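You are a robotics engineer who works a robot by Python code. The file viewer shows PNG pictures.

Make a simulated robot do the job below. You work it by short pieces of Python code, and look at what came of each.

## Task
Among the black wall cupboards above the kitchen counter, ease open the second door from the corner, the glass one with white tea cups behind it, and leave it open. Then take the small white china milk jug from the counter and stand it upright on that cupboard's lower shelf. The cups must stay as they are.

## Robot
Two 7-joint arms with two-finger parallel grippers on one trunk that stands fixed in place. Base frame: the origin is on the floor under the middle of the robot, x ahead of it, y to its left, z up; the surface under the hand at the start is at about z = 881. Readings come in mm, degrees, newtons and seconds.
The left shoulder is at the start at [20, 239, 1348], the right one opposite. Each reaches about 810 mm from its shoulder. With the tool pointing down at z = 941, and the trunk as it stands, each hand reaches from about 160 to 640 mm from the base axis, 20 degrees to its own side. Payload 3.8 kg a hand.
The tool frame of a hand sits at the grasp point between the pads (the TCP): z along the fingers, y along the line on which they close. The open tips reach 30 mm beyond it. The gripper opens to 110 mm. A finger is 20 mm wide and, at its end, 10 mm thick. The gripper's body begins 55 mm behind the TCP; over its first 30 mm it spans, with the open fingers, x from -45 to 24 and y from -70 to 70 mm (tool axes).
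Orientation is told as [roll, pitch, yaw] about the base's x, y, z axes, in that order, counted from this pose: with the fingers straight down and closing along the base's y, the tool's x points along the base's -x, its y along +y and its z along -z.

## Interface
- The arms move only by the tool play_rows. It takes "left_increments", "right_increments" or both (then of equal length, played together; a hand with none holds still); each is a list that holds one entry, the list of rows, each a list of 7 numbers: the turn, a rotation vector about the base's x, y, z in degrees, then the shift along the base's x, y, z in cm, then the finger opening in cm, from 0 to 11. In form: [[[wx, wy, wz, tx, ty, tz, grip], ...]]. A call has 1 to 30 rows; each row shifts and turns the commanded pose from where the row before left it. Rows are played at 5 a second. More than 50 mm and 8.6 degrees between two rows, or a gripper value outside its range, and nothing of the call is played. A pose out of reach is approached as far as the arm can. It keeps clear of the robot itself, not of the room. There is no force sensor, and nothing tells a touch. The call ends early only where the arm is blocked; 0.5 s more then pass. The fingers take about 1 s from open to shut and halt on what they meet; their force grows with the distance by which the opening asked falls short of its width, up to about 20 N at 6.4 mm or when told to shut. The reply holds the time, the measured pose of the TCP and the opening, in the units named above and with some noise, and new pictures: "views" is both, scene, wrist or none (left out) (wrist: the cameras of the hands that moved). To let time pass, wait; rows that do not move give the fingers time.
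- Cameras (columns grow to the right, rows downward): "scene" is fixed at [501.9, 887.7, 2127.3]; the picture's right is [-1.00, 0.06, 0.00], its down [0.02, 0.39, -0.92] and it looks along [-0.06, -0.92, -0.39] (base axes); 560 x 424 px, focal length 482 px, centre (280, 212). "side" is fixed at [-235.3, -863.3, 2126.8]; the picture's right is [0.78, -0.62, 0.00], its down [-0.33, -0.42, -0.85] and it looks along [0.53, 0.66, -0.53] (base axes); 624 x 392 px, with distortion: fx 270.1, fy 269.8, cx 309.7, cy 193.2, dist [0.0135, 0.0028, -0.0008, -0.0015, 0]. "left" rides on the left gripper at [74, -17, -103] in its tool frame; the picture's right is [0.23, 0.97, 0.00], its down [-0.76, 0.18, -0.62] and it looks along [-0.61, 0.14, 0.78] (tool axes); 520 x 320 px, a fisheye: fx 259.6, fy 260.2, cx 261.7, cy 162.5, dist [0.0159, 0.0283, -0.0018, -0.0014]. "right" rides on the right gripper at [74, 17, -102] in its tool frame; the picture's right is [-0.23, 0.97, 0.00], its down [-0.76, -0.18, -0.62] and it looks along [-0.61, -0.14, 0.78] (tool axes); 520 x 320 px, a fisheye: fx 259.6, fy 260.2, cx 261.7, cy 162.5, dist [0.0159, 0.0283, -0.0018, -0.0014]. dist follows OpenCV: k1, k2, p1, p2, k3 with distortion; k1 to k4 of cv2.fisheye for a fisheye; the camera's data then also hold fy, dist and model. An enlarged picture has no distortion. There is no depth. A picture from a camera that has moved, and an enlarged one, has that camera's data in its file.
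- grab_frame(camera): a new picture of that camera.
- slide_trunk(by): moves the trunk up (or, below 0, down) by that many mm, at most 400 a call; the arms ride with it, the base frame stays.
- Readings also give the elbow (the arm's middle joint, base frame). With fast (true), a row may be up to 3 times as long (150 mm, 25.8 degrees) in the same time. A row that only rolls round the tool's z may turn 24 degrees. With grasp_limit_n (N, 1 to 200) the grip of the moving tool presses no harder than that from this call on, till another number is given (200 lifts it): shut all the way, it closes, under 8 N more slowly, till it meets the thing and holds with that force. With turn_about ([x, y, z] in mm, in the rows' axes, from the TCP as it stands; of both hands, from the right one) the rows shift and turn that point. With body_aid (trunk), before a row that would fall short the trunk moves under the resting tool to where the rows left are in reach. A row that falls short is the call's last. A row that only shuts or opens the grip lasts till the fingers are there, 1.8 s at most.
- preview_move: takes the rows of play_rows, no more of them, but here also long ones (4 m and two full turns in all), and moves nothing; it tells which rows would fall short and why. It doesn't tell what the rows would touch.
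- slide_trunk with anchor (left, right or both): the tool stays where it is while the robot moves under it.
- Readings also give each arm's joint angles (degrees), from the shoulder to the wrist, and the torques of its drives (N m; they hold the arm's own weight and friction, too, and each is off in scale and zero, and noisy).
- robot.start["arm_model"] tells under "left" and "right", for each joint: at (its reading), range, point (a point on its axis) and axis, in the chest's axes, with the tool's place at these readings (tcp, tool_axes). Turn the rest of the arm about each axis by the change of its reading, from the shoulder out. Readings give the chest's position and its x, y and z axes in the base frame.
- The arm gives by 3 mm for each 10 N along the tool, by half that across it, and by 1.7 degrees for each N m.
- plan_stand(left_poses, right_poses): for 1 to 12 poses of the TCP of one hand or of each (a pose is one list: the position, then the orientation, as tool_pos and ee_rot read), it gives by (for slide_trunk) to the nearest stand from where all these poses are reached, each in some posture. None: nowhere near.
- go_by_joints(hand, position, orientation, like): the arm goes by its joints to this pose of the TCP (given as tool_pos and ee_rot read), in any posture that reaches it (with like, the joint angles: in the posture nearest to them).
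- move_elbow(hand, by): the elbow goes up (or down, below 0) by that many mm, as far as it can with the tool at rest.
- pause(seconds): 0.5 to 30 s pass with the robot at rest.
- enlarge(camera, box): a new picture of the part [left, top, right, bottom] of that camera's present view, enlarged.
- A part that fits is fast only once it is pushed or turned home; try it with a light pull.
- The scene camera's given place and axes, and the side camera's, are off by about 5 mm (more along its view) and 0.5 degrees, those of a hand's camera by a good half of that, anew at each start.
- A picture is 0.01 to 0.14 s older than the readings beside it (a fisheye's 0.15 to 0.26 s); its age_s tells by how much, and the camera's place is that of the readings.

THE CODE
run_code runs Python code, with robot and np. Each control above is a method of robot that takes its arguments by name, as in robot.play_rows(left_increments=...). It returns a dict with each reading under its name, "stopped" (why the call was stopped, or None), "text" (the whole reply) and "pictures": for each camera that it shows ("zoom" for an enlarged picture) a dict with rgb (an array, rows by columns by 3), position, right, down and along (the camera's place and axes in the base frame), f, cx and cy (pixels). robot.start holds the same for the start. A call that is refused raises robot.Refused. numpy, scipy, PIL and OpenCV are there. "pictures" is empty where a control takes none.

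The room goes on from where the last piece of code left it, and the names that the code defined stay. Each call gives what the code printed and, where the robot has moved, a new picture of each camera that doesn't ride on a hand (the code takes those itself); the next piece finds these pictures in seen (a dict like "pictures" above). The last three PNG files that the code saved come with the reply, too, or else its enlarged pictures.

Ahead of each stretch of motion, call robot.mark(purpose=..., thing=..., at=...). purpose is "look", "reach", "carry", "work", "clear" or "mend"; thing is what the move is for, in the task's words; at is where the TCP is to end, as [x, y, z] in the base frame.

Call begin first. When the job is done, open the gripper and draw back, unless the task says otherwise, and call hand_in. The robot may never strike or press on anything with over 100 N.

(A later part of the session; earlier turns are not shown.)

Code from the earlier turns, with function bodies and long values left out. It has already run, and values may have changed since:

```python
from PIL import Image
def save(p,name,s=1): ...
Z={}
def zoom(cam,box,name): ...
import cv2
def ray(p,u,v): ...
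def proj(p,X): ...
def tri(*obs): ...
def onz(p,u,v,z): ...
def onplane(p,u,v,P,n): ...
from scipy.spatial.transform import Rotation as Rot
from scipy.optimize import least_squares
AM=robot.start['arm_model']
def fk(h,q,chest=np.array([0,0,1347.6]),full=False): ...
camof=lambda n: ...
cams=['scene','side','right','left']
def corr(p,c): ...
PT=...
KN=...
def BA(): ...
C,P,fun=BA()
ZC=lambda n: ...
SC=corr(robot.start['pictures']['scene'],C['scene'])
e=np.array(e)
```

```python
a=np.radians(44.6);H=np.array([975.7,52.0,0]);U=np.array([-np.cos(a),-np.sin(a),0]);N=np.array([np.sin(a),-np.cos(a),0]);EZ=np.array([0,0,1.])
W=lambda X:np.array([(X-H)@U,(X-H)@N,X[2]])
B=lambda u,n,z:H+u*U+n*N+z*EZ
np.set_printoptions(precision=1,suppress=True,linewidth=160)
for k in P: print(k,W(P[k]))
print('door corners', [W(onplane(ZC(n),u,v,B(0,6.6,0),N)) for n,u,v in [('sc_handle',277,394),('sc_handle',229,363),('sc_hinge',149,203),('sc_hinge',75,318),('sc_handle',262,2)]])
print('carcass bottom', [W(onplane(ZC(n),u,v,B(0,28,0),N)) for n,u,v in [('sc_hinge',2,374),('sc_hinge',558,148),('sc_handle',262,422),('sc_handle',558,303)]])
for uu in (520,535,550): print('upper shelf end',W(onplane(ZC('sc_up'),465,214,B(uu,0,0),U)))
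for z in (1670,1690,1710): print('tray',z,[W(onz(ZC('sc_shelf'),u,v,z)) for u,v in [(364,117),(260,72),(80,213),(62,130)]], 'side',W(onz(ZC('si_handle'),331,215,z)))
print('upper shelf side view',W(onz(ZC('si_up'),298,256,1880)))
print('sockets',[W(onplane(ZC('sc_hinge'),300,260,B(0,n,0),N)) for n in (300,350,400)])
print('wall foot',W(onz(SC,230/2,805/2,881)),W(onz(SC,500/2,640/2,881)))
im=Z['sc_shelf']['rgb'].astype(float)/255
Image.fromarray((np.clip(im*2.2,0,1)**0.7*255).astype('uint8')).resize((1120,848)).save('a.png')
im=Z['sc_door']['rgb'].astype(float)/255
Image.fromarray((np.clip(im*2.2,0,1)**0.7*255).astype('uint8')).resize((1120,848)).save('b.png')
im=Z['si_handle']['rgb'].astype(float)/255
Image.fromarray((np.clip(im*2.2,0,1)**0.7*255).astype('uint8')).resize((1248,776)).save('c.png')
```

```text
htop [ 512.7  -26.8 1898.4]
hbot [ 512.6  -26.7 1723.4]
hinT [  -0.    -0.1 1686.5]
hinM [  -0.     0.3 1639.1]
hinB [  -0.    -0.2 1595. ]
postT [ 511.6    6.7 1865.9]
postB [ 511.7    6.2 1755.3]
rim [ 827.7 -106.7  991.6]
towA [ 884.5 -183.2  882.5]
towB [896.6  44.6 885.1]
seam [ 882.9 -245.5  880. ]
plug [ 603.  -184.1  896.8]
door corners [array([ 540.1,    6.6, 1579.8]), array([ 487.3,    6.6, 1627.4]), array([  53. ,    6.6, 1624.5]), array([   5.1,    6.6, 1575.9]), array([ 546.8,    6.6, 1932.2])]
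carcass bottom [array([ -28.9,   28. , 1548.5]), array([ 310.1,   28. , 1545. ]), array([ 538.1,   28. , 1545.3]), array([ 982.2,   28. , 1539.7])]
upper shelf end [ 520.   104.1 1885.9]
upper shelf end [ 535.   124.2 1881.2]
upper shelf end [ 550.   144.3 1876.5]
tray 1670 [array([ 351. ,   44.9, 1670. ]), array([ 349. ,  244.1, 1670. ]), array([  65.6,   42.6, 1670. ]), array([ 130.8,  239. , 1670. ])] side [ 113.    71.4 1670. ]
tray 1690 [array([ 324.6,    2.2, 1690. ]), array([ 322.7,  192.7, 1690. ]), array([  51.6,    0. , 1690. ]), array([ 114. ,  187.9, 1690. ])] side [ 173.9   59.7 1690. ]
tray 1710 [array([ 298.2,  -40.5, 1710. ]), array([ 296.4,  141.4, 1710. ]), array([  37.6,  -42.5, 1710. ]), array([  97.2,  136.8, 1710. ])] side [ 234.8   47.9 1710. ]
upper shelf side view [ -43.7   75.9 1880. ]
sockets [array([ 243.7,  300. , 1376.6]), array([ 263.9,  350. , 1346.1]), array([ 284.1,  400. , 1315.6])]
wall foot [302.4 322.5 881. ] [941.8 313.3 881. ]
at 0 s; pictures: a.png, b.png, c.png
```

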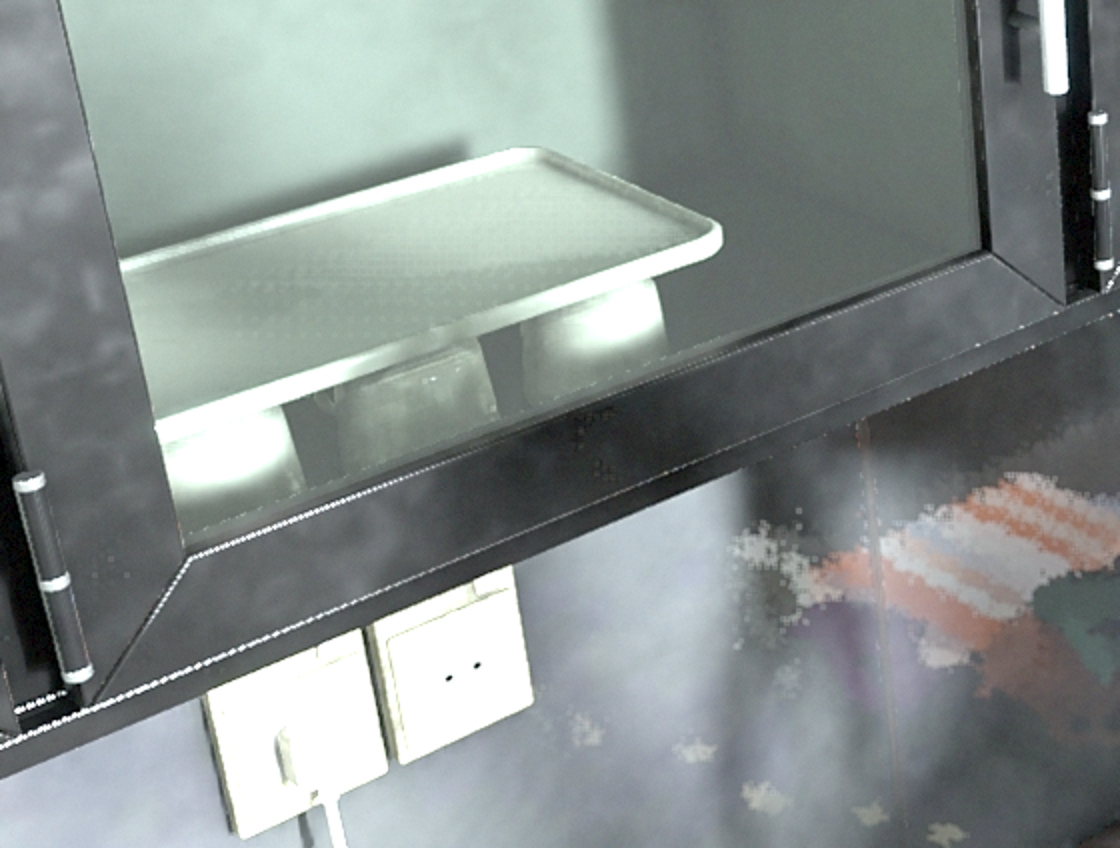

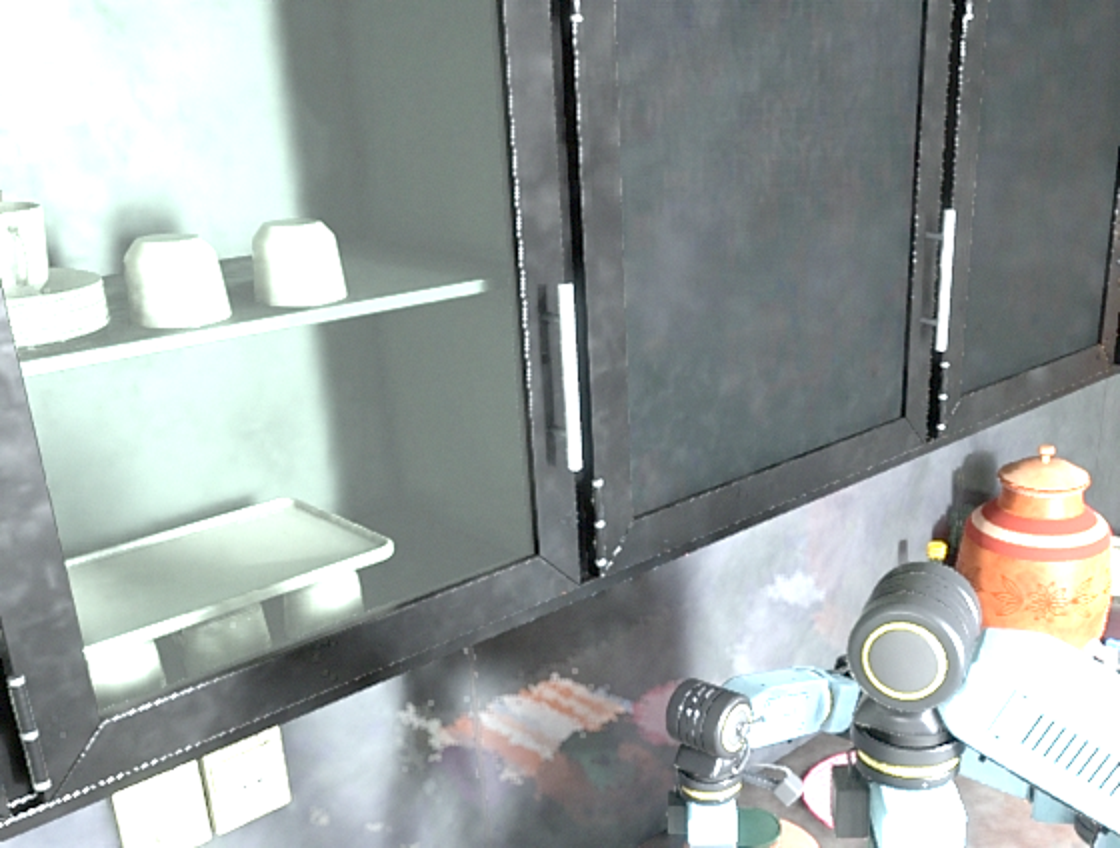

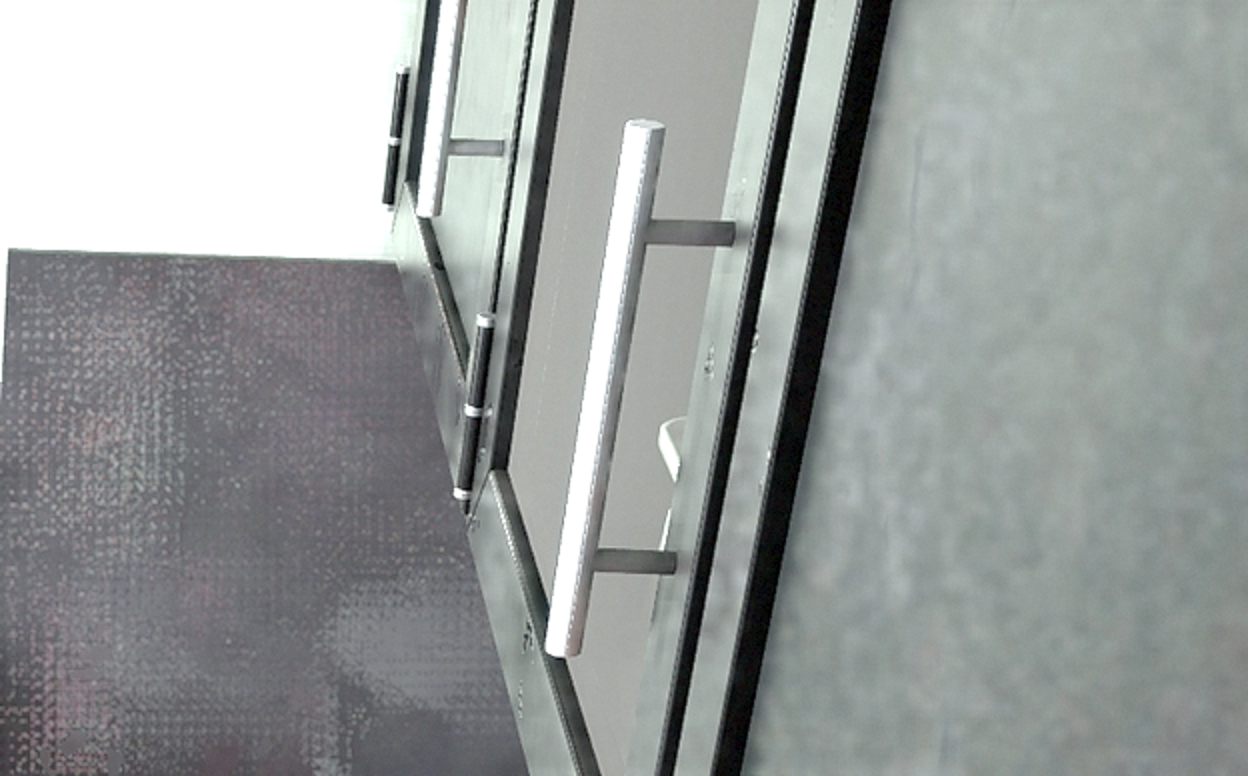

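```python
Rx=lambda d:Rot.from_euler('x',d,degrees=True).as_matrix();Ry=lambda d:Rot.from_euler('y',d,degrees=True).as_matrix();Rz=lambda d:Rot.from_euler('z',d,degrees=True).as_matrix()
R0t=np.diag([-1.,1,-1]);LIM=np.array(AM['left']['range'])
def tool(yaw,up,camtop=False):
    R=Rz(yaw)@Ry(-90-up)@R0t
    return R@Rz(180) if camtop else R
def rpy(R): return Rot.from_matrix(R@R0t.T).as_euler('xyz',degrees=True)
def Rof(r): return Rot.from_euler('xyz',r,degrees=True).as_matrix()@R0t
wrap=lambda d:(d+180)%360-180
def ik(h,P,R,sw,zs=1473.6):
    s=1 if h=='left' else -1
    S=np.array([20,238.8*s,zs]);w=P-190*R[:,2]-S;d=np.linalg.norm(w)
    l1,l2=np.hypot(322.4,29.5),np.hypot(297.6,29.5)
    if d>l1+l2: return []
    q4=np.degrees(np.arccos((d*d-l1*l1-l2*l2)/(2*l1*l2)))+np.degrees(np.arctan(29.5/322.4)+np.arctan(29.5/297.6))
    e0=np.array([29.5,0,-322.4]);w0=e0+Ry(-q4)@np.array([-29.5,0,-297.6])
    def fr(a,b):
        a=a/np.linalg.norm(a);b=b-a*(a@b);b/=np.linalg.norm(b);return np.array([a,b,np.cross(a,b)]).T
    wd=w/d;ref=np.array([-0.3,0,-1.]);ref=ref-wd*(wd@ref);ref/=np.linalg.norm(ref)
    b=Rot.from_rotvec(wd*np.radians(sw*s)).as_matrix()@ref
    R3=fr(w,b)@fr(w0,e0).T
    y,x,z=Rot.from_matrix(R3).as_euler('YXZ',degrees=True)
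    out=[]
    for (y,x,z) in((y,x,z),(y+180,180-x,z+180)):
        q123=wrap(np.array([-y,s*x,s*z]))
        M=(R3@Ry(-q4)).T@R@R0t.T
        a1,b1,c1=Rot.from_matrix(M).as_euler('ZYZ',degrees=True)
        for (aa,bb,cc) in((a1,b1,c1),(a1+180,-b1,c1+180)):
            q=np.r_[q123,q4,wrap(np.array([s*aa,-bb,s*cc]))]
            out.append((q,min((q-LIM[:,0]).min(),(LIM[:,1]-q).min()),S+R3@e0,d))
    return out
q,m,e,d=ik('right',np.array([466.4,-239.8,1276.4]),R0t,70,1347.6)[1];print(q,m,e,fk('right',q)[0])
def scan(h,P,R,zs=1473.6,name=''):
    s=''
    for sign in(1,-1):
        ok=[(sw,o) for sw in range(-30,171,10) for o in ik(h,P,R,sw,zs) if o[1]>3 and np.sign(o[0][5])==sign]
        if ok:
            sw,o=max(ok,key=lambda t:min(t[1][1],25)-abs(t[0]-35)*.05)
            s+=f'\n    q6{"+" if sign>0 else "-"} d={o[3]:.0f} sw {[k for k,_ in ok]} best {sw} {np.round(o[0])}'
    print(name,h,np.round(P),s or 'NONE')
def hpos(th,z): 
    p=H+Rz(-th)@(512.6*U-26.7*N);p[2]=z;return p
def grasp(th,rel,up,z,camtop=False,back=14):
    R=tool(-45.4-th+rel,up,camtop);return hpos(th,z)-back*R[:,2],R
for th,rel in((0,25),(20,35),(35,45),(45,60)):
    scan('right',*grasp(th,rel,15,1795),name=f'door {th}')
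for th,rel in((35,25),(60,45),(80,65),(85,75)):
    scan('left',*grasp(th,rel,22,1790),name=f'door {th}')
# jug handle direction
hp=tri((ZC('sc_jug'),353,262),(ZC('si_jug'),164,176));print('jug handle',hp,W(hp[0]))
print('jug handle top',tri((ZC('sc_jug'),340,216),(ZC('si_jug'),180,153)))
```

```text
[  85.8   42.1  -62.7   95.2  -91.   114.7 -127.8] 0.2952610214931042 [ 277.2 -435.4 1342.5] [ 466.5 -239.8 1276.5]
door 0 right [ 579. -284. 1791.] 
    q6+ d=472 sw [-20, 100, 100, 110, 110, 120, 120, 130] best 120 [ 148.   36. -124.   93. -151.   64.  -88.]
    q6- d=472 sw [-20, -10, 0, 10, 20, 30, 40, 50, 60, 70, 80, 90, 90, 100, 100, 110, 110, 120, 120, 130] best 30 [ 84.  17. -22.  93. -11. -75.  24.]
door 20 right [ 487. -130. 1791.] 
    q6+ d=456 sw [40, 50, 60, 70, 80, 130, 140, 150, 160, 170] best 60 [  90.   -2.  -36.   97.  145.  101. -154.]
    q6- d=456 sw [40, 50, 60, 70, 80, 90, 100, 110, 120, 130, 140, 150, 160, 170] best 50 [ 86.  -8. -29.  97. -43. -96.  19.]
door 35 right [ 455.    1. 1791.] 
    q6+ d=523 sw [80, 160, 170] best 170 [ 151.   -8. -113.   77. -127.  104.  -88.]
    q6- d=523 sw [80, 160, 170] best 170 [ 151.   -8. -113.   77.   53. -104.   92.]
door 45 right [ 452.   89. 1791.] 
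    q6+ d=569 sw [140, 150] best 140 [ 133.  -20.  -88.   59. -158.  109. -106.]
    q6- d=569 sw [140, 150] best 140 [ 133.  -20.  -88.   59.   22. -109.   74.]
door 35 left [ 458.    4. 1785.] 
    q6+ d=425 sw [30, 40, 50, 60, 70, 80, 90, 120, 130, 140, 150] best 60 [  89.   23.  -41.  105. -133.   36. -141.]
    q6- d=425 sw [0, 10, 20, 30, 40, 50, 60, 70, 80, 90, 100, 100, 110, 110, 120, 150] best 30 [ 78.   3. -19. 105.  46. -54.  16.]
door 60 left [ 482.  225. 1785.] 
    q6+ d=467 sw [-30, -20, 20, 30, 40, 50, 60, 70, 70, 80, 80, 90, 90, 100, 100, 110, 120] best 50 [ 95.  57. -51.  94. -38.  26. 146.]
    q6- d=467 sw [-30, -20, -10, 0, 10, 20, 30, 40, 50, 80, 80, 90, 90, 100, 100, 110, 120] best 30 [ 81.  46. -26.  94. 114. -38. -17.]
door 80 left [ 567.  382. 1785.] 
    q6+ d=597 sw [-30, -20, -10, 0, 10, 20, 30, 40, 50, 60, 70, 70, 80, 80, 90, 90, 100, 100, 110, 120, 130] best 30 [101.  46. -45.  44. -30.  64. 125.]
    q6- d=597 sw [-30, -20, -10, 0, 10, 20, 30, 40, 80, 80, 90, 90, 100, 100, 110, 120, 130] best 20 [ 97.  43. -34.  44. 139. -66. -52.]
door 85 left [ 595.  415. 1785.] 
    q6+ d=622 sw [-30, -20, -10, 0, 10, 20, 30, 40, 50, 60, 70, 70, 80, 80, 90, 90, 100, 100, 110, 110] best 30 [111.  38. -53.  17. -29.  73. 115.]
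    q6- d=622 sw [-30, -20, -10, 0, 10, 20, 30, 80, 80, 90, 90, 100, 100, 110, 110] best 20 [110.  37. -42.  17. 141. -74. -63.]
jug handle (array([ 261.5, -412.6,  938.7]), [0.1, 0.1]) [ 834.7 -170.6  938.7]
jug handle top (array([ 270. , -421.1,  974.1]), [1.5, 1.5])
at 0 s; pictures: none, as the robot has not moved
```

```python
def circ(c,r,z,n=40): t=np.linspace(0,2*np.pi,n);return np.c_[c[0]+r*np.cos(t),c[1]+r*np.sin(t),np.full(n,z)]
def overlay(p,curves,name,s=2,g=1):
    im=cv2.resize(p['rgb'],None,fx=s,fy=s,interpolation=cv2.INTER_CUBIC)
    if g!=1: im=(255*(im/255.)**g).astype('uint8')
    for c in curves:
        uv=(proj(p,c)+.5)*s-.5
        if len(uv)==1: cv2.circle(im,tuple(int(x) for x in uv[0]),3,(255,0,0),1)
        else: cv2.polylines(im,[np.round(uv*8).astype(np.int32)],False,(255,0,0),1,cv2.LINE_AA,3)
    if name: Image.fromarray(im).save(name)
    return im
J=np.array([311.5,-453.2,881.])
cv=[circ(J,30,992),circ(J,30,888)]
overlay(ZC('sc_jug'),cv,'a.png');overlay(ZC('si_jug'),cv,'b.png');overlay(ZC('r_box'),cv,'c.png')
for camtop in(False,True):
  for up in(-10,-20):
    R=tool(-39,up,camtop)
    scan('right',J+[0,0,78]-18*R[:,2],R,name=f'jug camtop={camtop} up={up}')
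    scan('right',J+[0,0,400]-100*R[:,2],R,name=f'  mid')
    scan('right',B(455,100,1660)-18*R[:,2],R,name=f'  place')
```

```text
jug camtop=False up=-10 right [ 298. -442.  962.] 
    q6+ d=504 sw [-30, -20, -10, 0, 10, 20, 30, 40, 50, 60, 70, 70, 80, 90, 100, 110, 120, 130] best 30 [-25.  17.  -5.  83.  85.  45. -53.]
    q6- d=504 sw [-10, 0, 10, 20, 30, 40, 50, 60, 70, 70, 80, 90, 100, 110, 120, 130, 140] best 30 [-25.  17.  -5.  83. -95. -45. 127.]
  mid right [ 235. -391. 1298.] NONE
  place right [ 708. -328. 1663.] 
    q6+ d=587 sw [-30, -20, -10, 0, 10, 20, 30, 90, 100, 110, 120, 130, 140] best 110 [ 120.   20. -109.   50. -138.   70. -107.]
    q6- d=587 sw [-30, -20, -10, 0, 10, 20, 30, 40, 50, 60, 70, 80, 90, 100, 110, 120, 130, 140] best 30 [ 91.   8. -27.  50. -22. -76.  40.]
jug camtop=False up=-20 right [ 298. -443.  965.] 
    q6+ d=474 sw [-20, -10, 0, 10, 20, 30, 40, 50, 60, 70, 70, 80, 90, 100, 110, 120, 130] best 30 [-27.  18.  -2.  92. 106.  39. -73.]
    q6- d=474 sw [-20, -10, 0, 10, 20, 30, 40, 50, 60, 70, 70, 80, 90, 100, 110, 120, 130, 140] best 30 [-27.  18.  -2.  92. -74. -39. 107.]
  mid right [ 238. -394. 1315.] NONE
  place right [ 709. -328. 1666.] 
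    q6+ d=608 sw [-30, -20, -10, 0, 10, 20, 70, 80, 90, 100, 110, 120, 130, 140] best 100 [ 118.   15.  -98.   36. -133.   73. -121.]
    q6- d=608 sw [-30, -20, -10, 0, 10, 20, 30, 40, 50, 60, 70, 80, 90, 100, 110, 120, 130, 140] best 30 [100.   6. -28.  36. -15. -79.  38.]
jug camtop=True up=-10 right [ 298. -442.  962.] 
    q6+ d=504 sw [-30, -10, 0, 10, 20, 30, 40, 50, 60, 70, 70, 80, 90, 100, 110, 120, 130] best 30 [-25.  17.  -5.  83.  85.  45. 127.]
    q6- d=504 sw [-10, 0, 10, 20, 30, 40, 50, 60, 70, 70, 80, 90, 100, 110, 120, 130, 140] best 30 [-25.  17.  -5.  83. -95. -45. -53.]
  mid right [ 235. -391. 1298.] NONE
  place right [ 708. -328. 1663.] 
    q6+ d=587 sw [-30, -20, -10, 0, 10, 20, 30, 90, 100, 110, 120, 130, 140] best 110 [ 120.   20. -109.   50. -138.   70.   73.]
    q6- d=587 sw [-30, -20, -10, 0, 10, 20, 30, 40, 50, 60, 70, 80, 90, 100, 110, 120, 130, 140] best 30 [  91.    8.  -27.   50.  -22.  -76. -140.]
jug camtop=True up=-20 right [ 298. -443.  965.] 
    q6+ d=474 sw [-20, -10, 0, 10, 20, 30, 40, 50, 60, 70, 70, 80, 90, 100, 110, 120, 130] best 30 [-27.  18.  -2.  92. 106.  39. 107.]
    q6- d=474 sw [-20, -10, 0, 10, 20, 30, 40, 50, 60, 70, 70, 80, 90, 100, 110, 120, 130, 140] best 30 [-27.  18.  -2.  92. -74. -39. -73.]
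  mid right [ 238. -394. 1315.] NONE
  place right [ 709. -328. 1666.] 
    q6+ d=608 sw [-30, -20, -10, 0, 10, 20, 70, 80, 90, 100, 110, 120, 130, 140] best 100 [ 118.   15.  -98.   36. -133.   73.   59.]
    q6- d=608 sw [-30, -20, -10, 0, 10, 20, 30, 40, 50, 60, 70, 80, 90, 100, 110, 120, 130, 140] best 30 [ 100.    6.  -28.   36.  -15.  -79. -142.]
at 0 s; pictures: a.png, b.png, c.png
```

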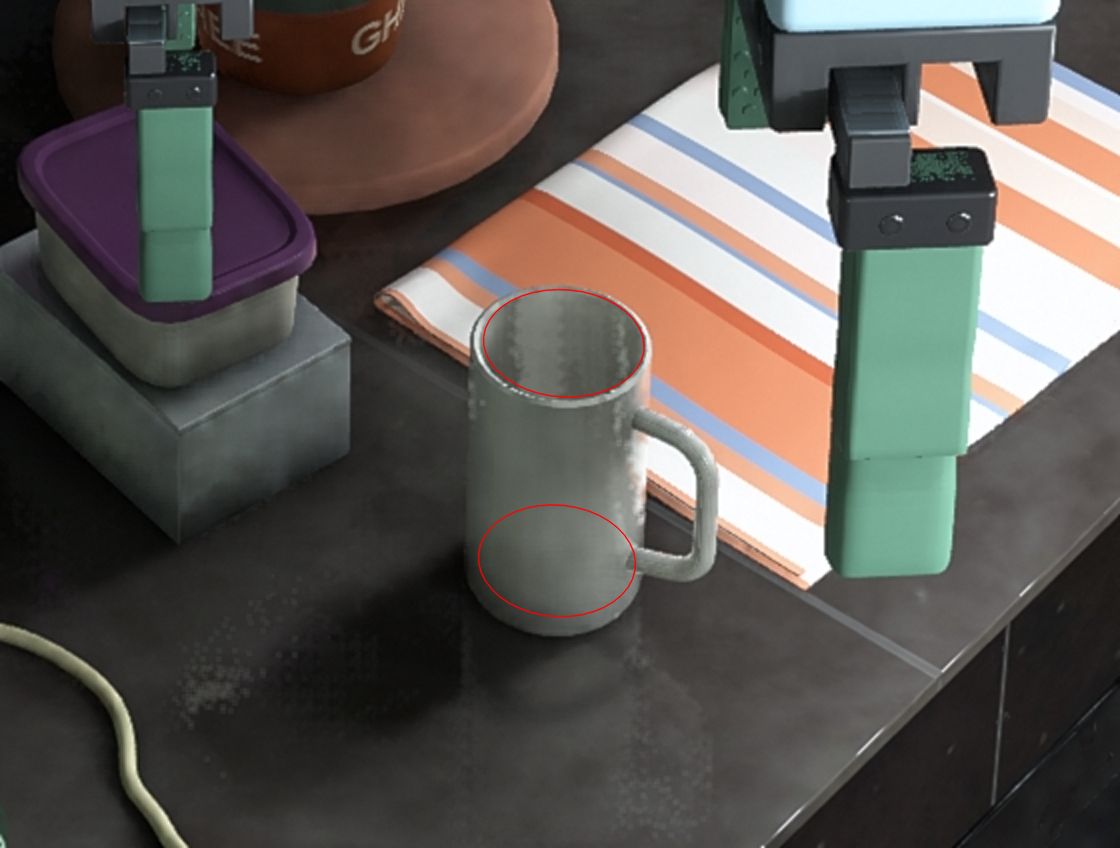

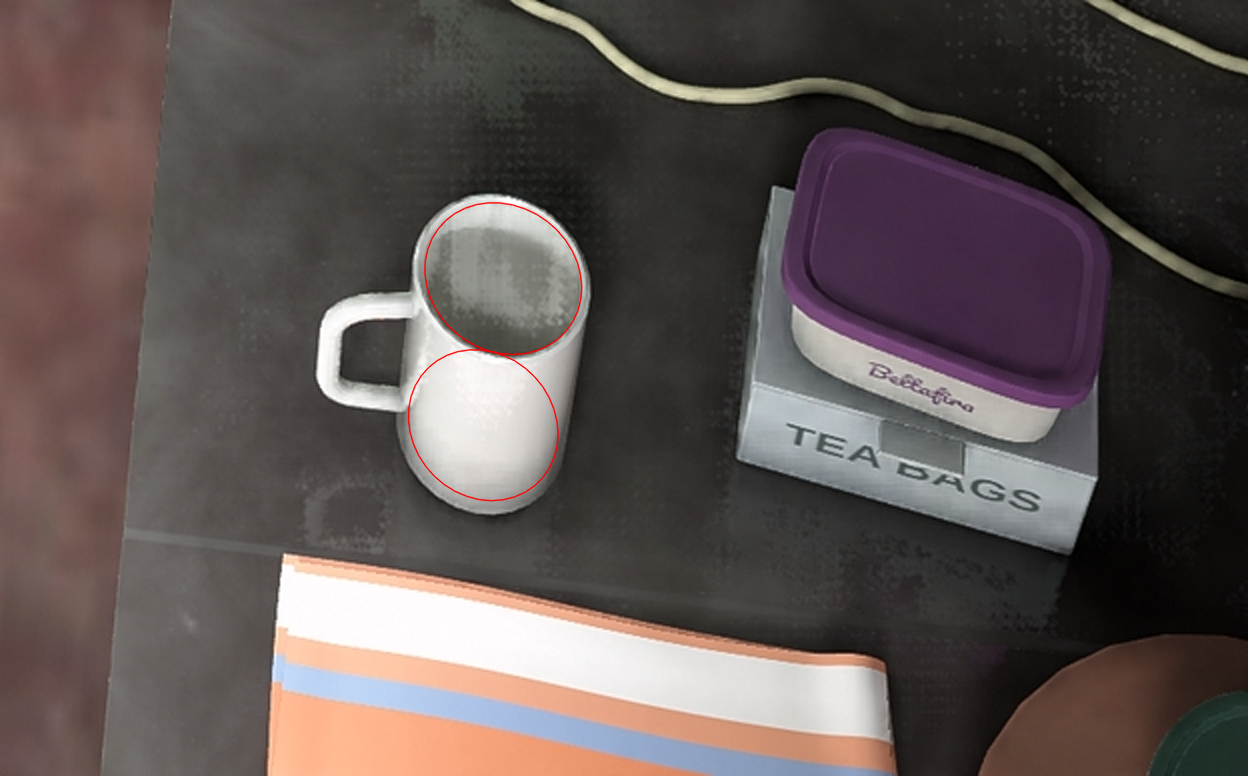

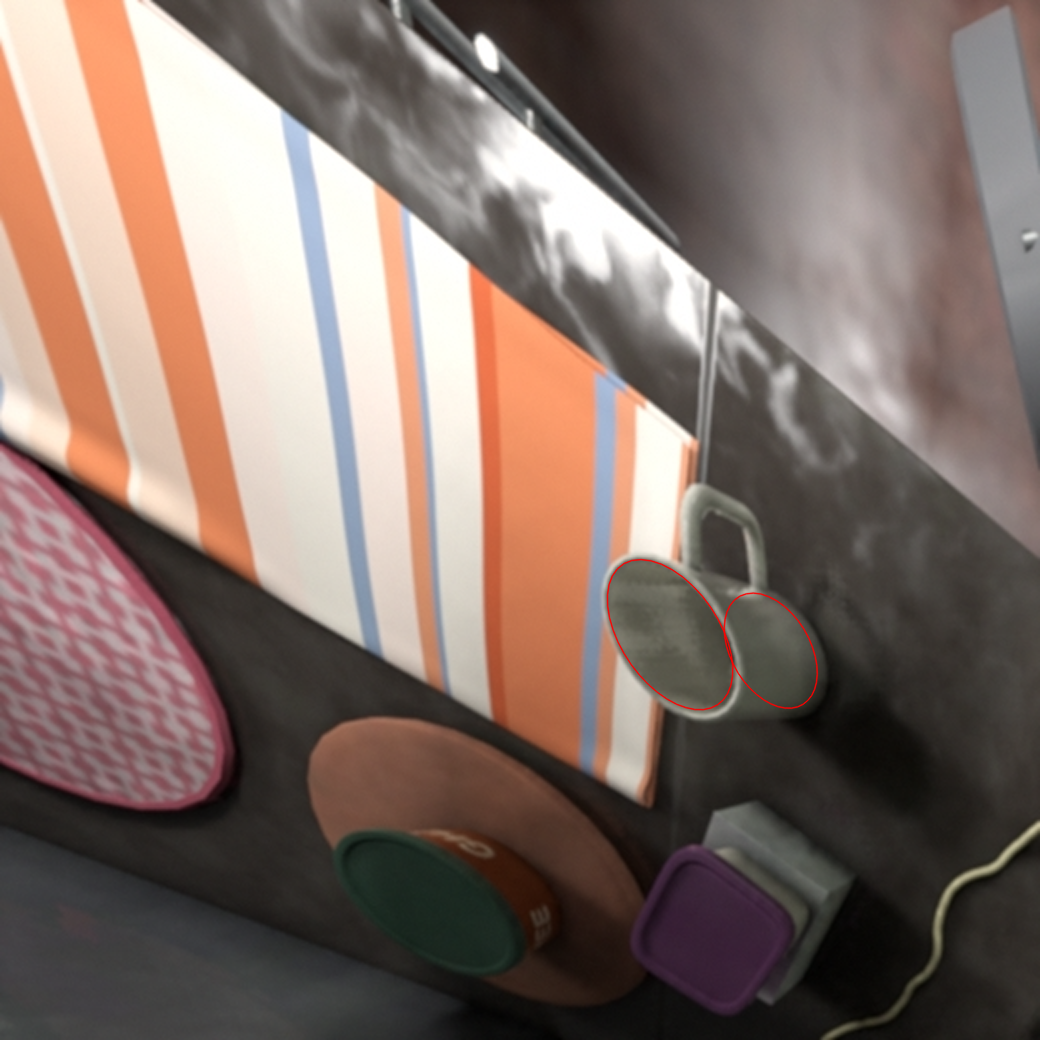

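```python
def table(h,P,R,sign,name,sws=range(0,171,20)):
    print(name,np.round(P))
    for sw in sws:
        for o in ik(h,P,R,sw):
            if o[1]>-8 and np.sign(o[0][5])==sign: print('   ',sw,np.round(o[0]),'m',round(o[1]),'elbow',np.round(o[2]))
for th,rel in((28,20),(55,42),(80,65)):
    table('left',*grasp(th,rel,22,1790),1,f'L door {th}')
for th,rel in((0,25),(28,45)):
    table('right',*grasp(th,rel,15,1795,True),-1,f'R door {th}')
zoom('scene',[395,180,505,260],'sc_far')
print(onz(SC,424,228,881))
```

```text
L door 28 [ 469.  -58. 1785.]
    0 [  73.  -31.    0.   99. -153.   67.  169.] m -8 elbow [ 294.   73. 1423.]
    20 [  75.  -16.  -13.   99. -147.   59. -175.] m -3 elbow [ 325.  142. 1423.]
    40 [  80.   -3.  -26.   99. -144.   50. -159.] m 13 elbow [ 341.  212. 1445.]
    60 [  88.   10.  -40.   99. -144.   41. -142.] m 20 elbow [ 342.  275. 1485.]
    80 [  99.   20.  -56.   99. -150.   32. -119.] m 14 elbow [ 325.  324. 1540.]
    100 [ 114.   26.  -76.   99. -164.   26.  -89.] m 0 elbow [ 295.  352. 1603.]
    100 [ -66.  154.  104.   99. -164.   26.  -89.] m -7 elbow [ 295.  352. 1603.]
    140 [ 145.   22. -117.   99.  156.   29.  -17.] m 8 elbow [ 206.  337. 1720.]
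    160 [ 158.   14. -134.   99.  146.   37.    8.] m 12 elbow [ 158.  295. 1761.]
L door 55 [ 470.  182. 1785.]
    0 [  74.   19.   -0.  101. -102.   62.  177.] m -5 elbow [ 322.  343. 1420.]
    20 [ 77.  34. -15. 101. -91.  46. 180.] m -8 elbow [ 292.  411. 1438.]
    40 [ 84.  47. -33. 101. -77.  30. 177.] m -5 elbow [ 253.  464. 1476.]
    60 [102.  57. -61. 101. -48.  16. 158.] m 14 elbow [ 209.  496. 1529.]
    80 [130.  60. -99. 101.  29.  13.  92.] m 40 elbow [ 165.  503. 1591.]
    80 [-50. 120.  81. 101.  29.  13.  92.] m 16 elbow [ 165.  503. 1591.]
    100 [ 155.   53. -133.  101.   71.   26.   60.] m 14 elbow [ 127.  485. 1655.]
    100 [-25. 127.  47. 101.  71.  26.  60.] m 20 elbow [ 127.  485. 1655.]
    120 [-12. 139.  24. 101.  88.  41.  55.] m 8 elbow [  99.  443. 1712.]
    140 [ -7. 153.   8. 101.  99.  57.  56.] m -6 elbow [  86.  382. 1757.]
L door 80 [ 567.  382. 1785.]
    0 [ 94.  37. -13.  44. -61.  72. 133.] m 39 elbow [ 280.  427. 1520.]
    20 [ 97.  43. -34.  44. -41.  66. 128.] m 42 elbow [ 260.  448. 1530.]
    40 [105.  48. -58.  44. -19.  62. 121.] m 42 elbow [ 241.  463. 1548.]
    60 [115.  51. -84.  44.   3.  61. 112.] m 42 elbow [ 224.  469. 1573.]
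    60 [-65. 129.  96.  44.   3.  61. 112.] m 1 elbow [ 224.  469. 1573.]
    80 [ 126.   50. -111.   44.   25.   63.  104.] m 36 elbow [ 212.  467. 1601.]
    80 [-54. 130.  69.  44.  25.  63. 104.] m 12 elbow [ 212.  467. 1601.]
    100 [ 135.   46. -137.   44.   47.   68.   97.] m 10 elbow [ 205.  455. 1628.]
    100 [-45. 134.  43.  44.  47.  68.  97.] m 13 elbow [ 205.  455. 1628.]
    120 [-40. 140.  21.  44.  67.  74.  92.] m 7 elbow [ 205.  436. 1652.]
    140 [-38. 147.   1.  44.  86.  82.  90.] m 0 elbow [ 211.  412. 1669.]
    160 [-39. 154. -17.  44. 104.  89.  91.] m -7 elbow [ 223.  386. 1678.]
R door 0 [ 579. -284. 1791.]
    0 [  81.   -4.    0.   93.  -25.  -68. -178.] m -6 elbow [ 342. -219. 1450.]
    20 [  82.   10.  -14.   93.  -16.  -74. -163.] m 9 elbow [ 340. -289. 1459.]
    40 [  88.   23.  -30.   93.   -7.  -76. -148.] m 24 elbow [ 323. -351. 1487.]
    60 [  98.   34.  -49.   93.    3.  -77. -133.] m 38 elbow [ 295. -399. 1531.]
    80 [ 113.   40.  -73.   93.   13.  -75. -117.] m 40 elbow [ 259. -427. 1585.]
    80 [ -67.  140.  107.   93.   13.  -75. -117.] m -1 elbow [ 259. -427. 1585.]
    100 [ 131.   41. -100.   93.   22.  -70. -103.] m 39 elbow [ 219. -430. 1643.]
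    100 [ -49.  139.   80.   93.   22.  -70. -103.] m 8 elbow [ 219. -430. 1643.]
    120 [ 148.   36. -124.   93.   29.  -64.  -88.] m 22 elbow [ 180. -409. 1697.]
    120 [-32. 144.  56.  93.  29. -64. -88.] m 3 elbow [ 180. -409. 1697.]
    140 [ 159.   26. -145.   93.   35.  -56.  -73.] m 2 elbow [ 147. -367. 1743.]
    140 [-21. 154.  35.  93.  35. -56. -73.] m -7 elbow [ 147. -367. 1743.]
R door 28 [ 465.  -62. 1791.]
    40 [  83.  -26.  -23.   93.  -59.  -89. -166.] m -3 elbow [ 305.  -85. 1464.]
    60 [  90.  -14.  -35.   93.  -44. -101. -157.] m 9 elbow [ 329. -143. 1496.]
    80 [  99.   -4.  -48.   93.  -28. -110. -144.] m 5 elbow [ 333. -196. 1543.]
    100 [ 110.    4.  -62.   93.   -9. -114. -129.] m 1 elbow [ 319. -237. 1599.]
    120 [ 123.    9.  -78.   93.   11. -114. -112.] m 1 elbow [ 286. -261. 1657.]
    140 [ 137.   10.  -95.   93.   30. -109.  -97.] m 6 elbow [ 240. -266. 1710.]
    160 [ 151.    7. -111.   93.   46.  -99.  -85.] m 16 elbow [ 185. -250. 1752.]
sc_far (424, 560, 3) {'position': array([ 501.9,  887.7, 2127.3]), 'right': array([-1. ,  0.1,  0. ]), 'down': array([ 0. ,  0.4, -0.9]), 'along': array([-0.1, -0.9, -0.4]), 'f': 2455.0, 'cx': -585.5, 'cy': 171.3, 'age_s': 0.041}
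[ -535.3 -1703.1   881. ]
at 0 s; pictures: sc_far.png
```

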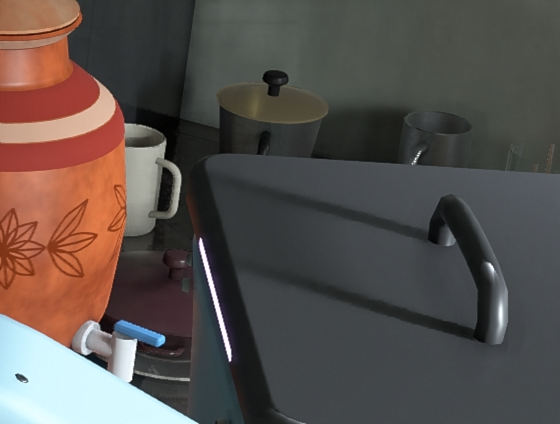

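```python
def body_pts(P,R):
    loc=[[0,65,30],[0,-65,30],[24,70,-55],[24,-70,-55],[-45,70,-55],[-45,-70,-55],[95,17,-103],[95,-17,-103],[0,0,-190]]
    return P+np.array(loc)@R.T
def jpath(h,q0,q1,zs=1473.6,n=11):
    for t in np.linspace(0,1,n):
        q=q0+(q1-q0)*t;P,R,pts,_=fk(h,q,np.array([0,0,zs]),True)
        b=np.array([W(x) for x in body_pts(P,R)])
        print(round(t,1),'tcp',np.round(P),'wall',np.round(W(P)),'max n',round(b[:,1].max()),'z',round(b[:,2].min()),round(b[:,2].max()),'wrist',np.round(pts[5]),'elbow',np.round(pts[3]))
Pg,Rg=grasp(0,25,12,1795,True,17)
Ppre=Pg-70*Rg[:,2]
print(Pg,Ppre,rpy(Rg))
table('right',Ppre,Rg,-1,'pre',range(20,101,20))
q0=np.array(AM['right']['at'])
q1=[o for o in ik('right',Ppre,Rg,55) if o[1]>0 and o[0][5]<0][0][0]
jpath('right',q0,q1)
print(robot.plan_stand(right_poses=[list(Ppre)+list(rpy(Rg)),list(Pg)+list(rpy(Rg))])['text'])
```

```text
[ 576.4 -283.1 1791.5] [ 512.2 -259.2 1776.9] [180.   78.  -20.4]
pre [ 512. -259. 1777.]
    20 [  80.    4.  -12.  107.  -20.  -89. -171.] m 1 elbow [ 342. -258. 1445.]
    40 [  85.   19.  -25.  107.   -9.  -93. -154.] m 18 elbow [ 330. -333. 1472.]
    60 [  94.   32.  -42.  107.    3.  -93. -138.] m 22 elbow [ 301. -393. 1517.]
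    80 [ 110.   41.  -64.  107.   15.  -91. -121.] m 24 elbow [ 260. -432. 1574.]
    80 [ -70.  139.  116.  107.   15.  -91. -121.] m -4 elbow [ 260. -432. 1574.]
    100 [ 131.   45.  -91.  107.   26.  -85. -106.] m 30 elbow [ 210. -445. 1636.]
    100 [ -49.  135.   89.  107.   26.  -85. -106.] m 12 elbow [ 210. -445. 1636.]
0.0 tcp [ 466. -239. 1401.] wall [ 567. -151. 1401.] max n -69 z 1371 1591 wrist [ 466. -239. 1591.] elbow [ 271. -442. 1491.]
0.1 tcp [ 478. -152. 1437.] wall [ 498. -205. 1437.] max n -113 z 1384 1609 wrist [ 456. -228. 1609.] elbow [ 276. -436. 1493.]
0.2 tcp [ 477.  -78. 1503.] wall [ 446. -258. 1503.] max n -161 z 1437 1626 wrist [ 445. -219. 1626.] elbow [ 280. -430. 1494.]
0.3 tcp [ 468.  -32. 1589.] wall [ 420. -297. 1589.] max n -194 z 1523 1683 wrist [ 434. -211. 1643.] elbow [ 285. -424. 1496.]
0.4 tcp [ 458.  -19. 1682.] wall [ 418. -313. 1682.] max n -207 z 1602 1756 wrist [ 421. -204. 1659.] elbow [ 289. -418. 1497.]
0.5 tcp [ 455.  -39. 1766.] wall [ 435. -301. 1766.] max n -220 z 1674 1836 wrist [ 408. -199. 1674.] elbow [ 293. -411. 1499.]
0.6 tcp [ 461.  -82. 1827.] wall [ 461. -266. 1827.] max n -194 z 1689 1893 wrist [ 395. -195. 1689.] elbow [ 297. -405. 1500.]
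0.7 tcp [ 476. -137. 1857.] wall [ 488. -216. 1857.] max n -154 z 1702 1912 wrist [ 381. -193. 1702.] elbow [ 300. -399. 1501.]
0.8 tcp [ 495. -190. 1855.] wall [ 512. -165. 1855.] max n -120 z 1715 1894 wrist [ 367. -192. 1715.] elbow [ 303. -393. 1502.]
0.9 tcp [ 510. -232. 1826.] wall [ 531. -125. 1826.] max n -72 z 1727 1854 wrist [ 353. -193. 1727.] elbow [ 307. -386. 1504.]
1.0 tcp [ 512. -259. 1777.] wall [ 548. -104. 1777.] max n -50 z 1722 1849 wrist [ 338. -195. 1738.] elbow [ 310. -380. 1505.]
by: 100.0
at 0 s; pictures: scene, side
```

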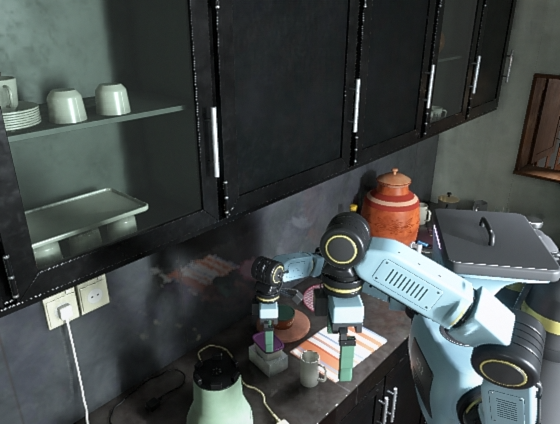

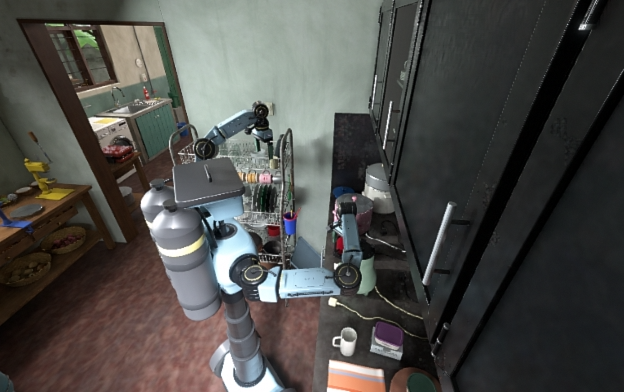

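```python
def dev(h,q0,q1,zs=1473.6):
    Ps=np.array([fk(h,q0+(q1-q0)*t,np.array([0,0,zs]))[0] for t in np.linspace(0,1,41)])
    a,b=Ps[0],Ps[-1];d=b-a;t=np.clip((Ps-a)@d/(d@d),0,1)
    return np.linalg.norm(Ps-(a+t[:,None]*d),axis=1).max(),Ps[:,2].min()-min(a[2],b[2]),np.linalg.norm(np.diff(Ps,axis=0),axis=1).sum()
for yaw in(-20,-10,0):
  for up in(12,0,-10):
    for back in (90,):
      R=tool(yaw,up,True);Pp=hpos(0,1795)-(back+17)*R[:,2]
      for sw in(30,45,60):
        o=[o for o in ik('right',Pp,R,sw) if o[1]>0 and o[0][5]<0]
        if o: print(yaw,up,back,sw,np.round(Pp),np.round(o[0][0]),np.round(dev('right',q0,o[0][0])))
```

```text
-20 12 90 30 [ 494. -253. 1773.] [  81.   10.  -17.  111.  -15.  -94. -165.] [272.   0. 890.]
-20 12 90 45 [ 494. -253. 1773.] [  86.   21.  -28.  111.   -6.  -97. -152.] [251.   0. 828.]
-20 12 90 60 [ 494. -253. 1773.] [  93.   31.  -40.  111.    3.  -97. -139.] [234.   0. 776.]
-20 0 90 30 [ 491. -252. 1795.] [  91.    7.  -16.  102.  -12. -106. -167.] [263.   0. 942.]
-20 0 90 45 [ 491. -252. 1795.] [  96.   18.  -27.  102.    0. -107. -155.] [245.   0. 878.]
-20 0 90 60 [ 491. -252. 1795.] [ 102.   27.  -39.  102.   13. -106. -142.] [230.   0. 824.]
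-20 -10 90 30 [ 493. -253. 1814.] [ 100.    6.  -15.   90.   -9. -113. -168.] [250.   0. 977.]
-20 -10 90 45 [ 493. -253. 1814.] [ 104.   16.  -27.   90.    6. -113. -156.] [235.   0. 912.]
-20 -10 90 60 [ 493. -253. 1814.] [ 110.   24.  -40.   90.   20. -111. -144.] [224.   0. 859.]
-10 12 90 30 [ 489. -271. 1773.] [  82.   24.  -19.  114.    6.  -91. -156.] [255.   0. 838.]
-10 12 90 45 [ 489. -271. 1773.] [  88.   35.  -30.  114.   13.  -89. -143.] [235.   0. 777.]
-10 12 90 60 [ 489. -271. 1773.] [  98.   44.  -45.  114.   20.  -85. -131.] [220.   0. 728.]
-10 0 90 30 [ 487. -270. 1795.] [  93.   22.  -20.  105.   13. -103. -158.] [247.   0. 880.]
-10 0 90 45 [ 487. -270. 1795.] [  99.   32.  -33.  105.   24.  -99. -146.] [230.   0. 821.]
-10 0 90 60 [ 487. -270. 1795.] [ 108.   41.  -48.  105.   34.  -94. -135.] [218.   0. 774.]
-10 -10 90 30 [ 488. -271. 1814.] [ 102.   20.  -22.   93.   18. -110. -158.] [237.   0. 912.]
-10 -10 90 45 [ 488. -271. 1814.] [ 108.   29.  -35.   93.   31. -105. -147.] [224.   0. 855.]
-10 -10 90 60 [ 488. -271. 1814.] [ 116.   37.  -51.   93.   43.  -99. -138.] [214.   0. 811.]
0 12 90 30 [ 487. -289. 1773.] [  83.   38.  -21.  114.   26.  -81. -148.] [233.   0. 775.]
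0 12 90 45 [ 487. -289. 1773.] [  91.   49.  -36.  114.   31.  -75. -137.] [215.   0. 718.]
0 12 90 60 [ 487. -289. 1773.] [ 106.   57.  -56.  114.   34.  -68. -125.] [203.   0. 675.]
0 0 90 30 [ 485. -289. 1795.] [  96.   38.  -27.  105.   36.  -91. -150.] [226.   0. 812.]
0 0 90 45 [ 485. -289. 1795.] [ 105.   47.  -43.  105.   44.  -84. -140.] [212.   0. 762.]
0 0 90 60 [ 485. -289. 1795.] [ 120.   54.  -64.  105.   51.  -74. -132.] [204.   0. 724.]
0 -10 90 30 [ 487. -289. 1814.] [ 107.   35.  -32.   93.   43.  -98. -152.] [220.   0. 846.]
0 -10 90 45 [ 487. -289. 1814.] [ 116.   43.  -49.   93.   54.  -90. -144.] [210.   0. 800.]
0 -10 90 60 [ 487. -289. 1814.] [ 129.   49.  -69.   93.   63.  -80. -138.] [205.   0. 766.]
at 0 s; pictures: none, as the robot has not moved
```

```python
for up in(0,-15,-30):
  for th,rel in((0,25),(22,47)):
    table('right',*grasp(th,rel,up,1800,False,17),1,f'R door {th} up {up}',range(60,151,20))
ql0=np.array(AM['left']['at'])
print('LEFT')
for camtop in (False,True):
  for yaw in (-50,-30):
    R=tool(yaw,15,camtop);Pp=hpos(25,1795)-(80+17)*R[:,2]
    for sw in(40,60,80,100,120,140,160):
        for o in ik('left',Pp,R,sw):
            if o[1]>3 and o[0][0]>0: print(camtop,yaw,sw,np.round(Pp),np.round(o[0]),np.round(dev('left',ql0,o[0])))
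```

```text
R door 0 up 0 [ 576. -283. 1800.]
    60 [ 106.   30.  -50.   84. -163.   88. -138.] m 1 elbow [ 293. -381. 1573.]
    60 [ -74.  150.  130.   84. -163.   88. -138.] m -8 elbow [ 293. -381. 1573.]
    80 [ 120.   36.  -73.   84. -149.   82. -126.] m 15 elbow [ 256. -407. 1618.]
    80 [ -60.  144.  107.   84. -149.   82. -126.] m 3 elbow [ 256. -407. 1618.]
    100 [ 136.   37.  -98.   84. -137.   74. -114.] m 27 elbow [ 214. -411. 1667.]
    100 [ -44.  143.   82.   84. -137.   74. -114.] m 4 elbow [ 214. -411. 1667.]
    120 [ 151.   33. -122.   84. -127.   63. -104.] m 19 elbow [ 173. -394. 1713.]
    120 [ -29.  147.   58.   84. -127.   63. -104.] m 0 elbow [ 173. -394. 1713.]
    140 [ 161.   24. -142.   84. -117.   52.  -96.] m 5 elbow [ 138. -356. 1752.]
R door 22 up 0 [ 476. -114. 1800.]
    60 [  97.   -6.  -29.   93.  159.  111. -157.] m 4 elbow [ 333. -192. 1540.]
    100 [ 117.   14.  -59.   93. -161.  112. -125.] m 3 elbow [ 298. -294. 1630.]
    120 [ 130.   19.  -78.   93. -144.  105. -111.] m 10 elbow [ 256. -319. 1681.]
    140 [ 145.   20.  -97.   93. -129.   95. -100.] m 20 elbow [ 203. -322. 1728.]
R door 0 up -15 [ 577. -283. 1804.]
    60 [ 115.   25.  -52.   70. -151.   95. -143.] m 13 elbow [ 286. -357. 1616.]
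    60 [ -65.  155.  128.   70. -151.   95. -143.] m -8 elbow [ 286. -357. 1616.]
    80 [ 126.   31.  -74.   70. -135.   88. -133.] m 27 elbow [ 252. -378. 1651.]
    80 [ -54.  149.  106.   70. -135.   88. -133.] m -2 elbow [ 252. -378. 1651.]
    100 [ 139.   31.  -97.   70. -119.   78. -126.] m 31 elbow [ 215. -382. 1689.]
    100 [ -41.  149.   83.   70. -119.   78. -126.] m -2 elbow [ 215. -382. 1689.]
    120 [ 151.   28. -120.   70. -105.   67. -121.] m 19 elbow [ 178. -367. 1726.]
    120 [ -29.  152.   60.   70. -105.   67. -121.] m -5 elbow [ 178. -367. 1726.]
    140 [ 160.   21. -140.   70.  -89.   55. -120.] m 7 elbow [ 147. -335. 1755.]
R door 22 up -15 [ 477. -115. 1804.]
    60 [ 106.   -8.  -25.   81.  167.  120. -156.] m -5 elbow [ 319. -182. 1585.]
    80 [ 112.    3.  -40.   81. -170.  121. -140.] m -6 elbow [ 310. -234. 1617.]
    100 [ 122.   11.  -57.   81. -149.  116. -126.] m -1 elbow [ 285. -275. 1656.]
    120 [ 133.   16.  -75.   81. -130.  107. -115.] m 8 elbow [ 246. -299. 1698.]
    140 [ 146.   17.  -95.   81. -113.   96. -108.] m 19 elbow [ 198. -304. 1736.]
R door 0 up -30 [ 578. -284. 1808.]
    60 [ 124.   18.  -56.   48. -141.   99. -149.] m 16 elbow [ 271. -316. 1663.]
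    80 [ 132.   21.  -77.   48. -122.   93. -143.] m 22 elbow [ 248. -330. 1685.]
    100 [ 140.   22.  -98.   48. -104.   85. -140.] m 30 elbow [ 223. -331. 1709.]
    120 [ 148.   19. -119.   48.  -86.   76. -139.] m 22 elbow [ 199. -321. 1731.]
    140 [ 154.   14. -140.   48.  -67.   68. -141.] m 7 elbow [ 178. -299. 1749.]
R door 22 up -30 [ 478. -115. 1808.]
    100 [ 128.    7.  -58.   64. -136.  118. -128.] m -3 elbow [ 265. -253. 1685.]
    120 [ 137.   11.  -77.   64. -116.  109. -121.] m 6 elbow [ 233. -272. 1716.]
    140 [ 148.   12.  -96.   64.  -99.   98. -117.] m 17 elbow [ 194. -275. 1744.]
LEFT
False -50 40 [ 424.  -23. 1770.] [ 80.   0. -23. 112.  36. -69.  25.] [226. -79. 832.]
False -50 40 [ 424.  -23. 1770.] [  80.    0.  -23.  112. -144.   69. -155.] [ 207. -169.  673.]
False -50 60 [ 424.  -23. 1770.] [ 88.  14. -36. 112.  39. -58.  41.] [165. -69. 687.]
False -50 60 [ 424.  -23. 1770.] [  88.   14.  -36.  112. -141.   58. -139.] [ 195. -154.  590.]
False -50 80 [ 424.  -23. 1770.] [100.  26. -52. 112.  40. -47.  57.] [111. -60. 563.]
False -50 80 [ 424.  -23. 1770.] [ 100.   26.  -52.  112. -140.   47. -123.] [ 185. -130.  529.]
False -50 100 [ 424.  -23. 1770.] [116.  33. -72. 112.  35. -37.  78.] [ 79. -52. 459.]
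False -50 100 [ 424.  -23. 1770.] [ 116.   33.  -72.  112. -145.   37. -102.] [178. -95. 497.]
False -50 120 [ 424.  -23. 1770.] [135.  35. -95. 112.  21. -28. 106.] [ 74. -45. 381.]
False -50 120 [ 424.  -23. 1770.] [ 135.   35.  -95.  112. -159.   28.  -74.] [174. -52. 500.]
False -50 140 [ 424.  -23. 1770.] [ 153.   31. -117.  112.   -2.  -25.  144.] [ 80. -41. 350.]
False -30 60 [ 403.  -48. 1770.] [ 85.  -8. -32. 114.   8. -86.  35.] [235. -97. 900.]
False -30 80 [ 403.  -48. 1770.] [ 95.   5. -44. 114.  16. -82.  52.] [174. -76. 746.]
False -30 100 [ 403.  -48. 1770.] [108.  15. -58. 114.  23. -76.  69.] [122. -58. 619.]
False -30 100 [ 403.  -48. 1770.] [ 108.   15.  -58.  114. -157.   76. -111.] [ 173. -115.  510.]
False -30 120 [ 403.  -48. 1770.] [123.  22. -75. 114.  28. -69.  85.] [ 81. -42. 519.]
False -30 120 [ 403.  -48. 1770.] [ 123.   22.  -75.  114. -152.   69.  -95.] [155. -84. 470.]
False -30 140 [ 403.  -48. 1770.] [141.  24. -93. 114.  31. -60. 102.] [ 65. -30. 445.]
False -30 140 [ 403.  -48. 1770.] [ 141.   24.  -93.  114. -149.   60.  -78.] [136. -52. 448.]
False -30 160 [ 403.  -48. 1770.] [ 158.   20. -111.  114.   30.  -51.  120.] [ 54. -21. 394.]
False -30 160 [ 403.  -48. 1770.] [ 158.   20. -111.  114. -150.   51.  -60.] [123. -26. 441.]
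True -50 40 [ 424.  -23. 1770.] [  80.    0.  -23.  112.   36.  -69. -155.] [226. -79. 832.]
True -50 40 [ 424.  -23. 1770.] [  80.    0.  -23.  112. -144.   69.   25.] [ 207. -169.  673.]
True -50 60 [ 424.  -23. 1770.] [  88.   14.  -36.  112.   39.  -58. -139.] [165. -69. 687.]
True -50 60 [ 424.  -23. 1770.] [  88.   14.  -36.  112. -141.   58.   41.] [ 195. -154.  590.]
True -50 80 [ 424.  -23. 1770.] [ 100.   26.  -52.  112.   40.  -47. -123.] [111. -60. 563.]
True -50 80 [ 424.  -23. 1770.] [ 100.   26.  -52.  112. -140.   47.   57.] [ 185. -130.  529.]
True -50 100 [ 424.  -23. 1770.] [ 116.   33.  -72.  112.   35.  -37. -102.] [ 79. -52. 459.]
True -50 100 [ 424.  -23. 1770.] [ 116.   33.  -72.  112. -145.   37.   78.] [178. -95. 497.]
True -50 120 [ 424.  -23. 1770.] [135.  35. -95. 112.  21. -28. -74.] [ 74. -45. 381.]
True -50 120 [ 424.  -23. 1770.] [ 135.   35.  -95.  112. -159.   28.  106.] [174. -52. 500.]
True -50 140 [ 424.  -23. 1770.] [ 153.   31. -117.  112.   -2.  -25.  -36.] [ 80. -41. 350.]
True -30 60 [ 403.  -48. 1770.] [  85.   -8.  -32.  114.    8.  -86. -145.] [235. -97. 900.]
True -30 80 [ 403.  -48. 1770.] [  95.    5.  -44.  114.   16.  -82. -128.] [174. -76. 745.]
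True -30 100 [ 403.  -48. 1770.] [ 108.   15.  -58.  114.   23.  -76. -111.] [122. -58. 619.]
True -30 100 [ 403.  -48. 1770.] [ 108.   15.  -58.  114. -157.   76.   69.] [ 173. -115.  510.]
True -30 120 [ 403.  -48. 1770.] [123.  22. -75. 114.  28. -69. -95.] [ 81. -42. 519.]
True -30 120 [ 403.  -48. 1770.] [ 123.   22.  -75.  114. -152.   69.   85.] [155. -84. 470.]
True -30 140 [ 403.  -48. 1770.] [141.  24. -93. 114.  31. -60. -78.] [ 65. -30. 445.]
True -30 140 [ 403.  -48. 1770.] [ 141.   24.  -93.  114. -149.   60.  102.] [136. -52. 448.]
True -30 160 [ 403.  -48. 1770.] [ 158.   20. -111.  114.   30.  -51.  -60.] [ 54. -21. 394.]
True -30 160 [ 403.  -48. 1770.] [ 158.   20. -111.  114. -150.   51.  120.] [123. -26. 441.]
at 0 s; pictures: none, as the robot has not moved
```

```python
from scipy.spatial.transform import Slerp
def rows_of(poses,P0,R0,grips):
    rows=[];P,R=np.array(P0,float),R0
    if np.isscalar(grips): grips=[grips]*len(poses)
    for (P1,R1),g in zip(poses,grips):
        rows.append([float(x) for x in np.r_[np.degrees(Rot.from_matrix(R1@R.T).as_rotvec()),(P1-P)/10,g]]);P,R=P1,R1
    return rows
def lin(a,b,n):
    s=Slerp([0,1],Rot.from_matrix([a[1],b[1]]))
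    return [(a[0]+(b[0]-a[0])*t,s(t).as_matrix()) for t in np.linspace(0,1,n+1)[1:]]
st=robot.start
R_start=(np.array(st['right_tool_pos'])+[0,0,126],Rof(st['right_ee_rot']));L_start=(np.array(st['left_tool_pos'])+[0,0,126],Rof(st['left_ee_rot']))
def back(p,d): return (p[0]-d*p[1][:,2],p[1])
g0=grasp(0,25,-5,1800,False,17)
ps=lin(R_start,back(g0,70),8)+[g0]+[grasp(t,25+t,-5,1800,False,17) for t in (5,10,15,20,25)]
r=robot.preview_move(right_increments=[rows_of(ps,*R_start,5)]);print(r['text']);print({k:v for k,v in r.items() if k!='text'})
l0=grasp(25,25,15,1795,False,17)
ps=lin(L_start,back(l0,70),8)+[l0]+[grasp(t,25+(t-25)*45/55,15,1795,False,17) for t in range(30,81,5)]
r=robot.preview_move(left_increments=[rows_of(ps,*L_start,5)]);print(r['text'])
```

```text
every row is in reach
{'stopped': None, 'every row is in reach': '', 'pictures': {}}
every row is in reach
at 0 s; pictures: scene, side
```

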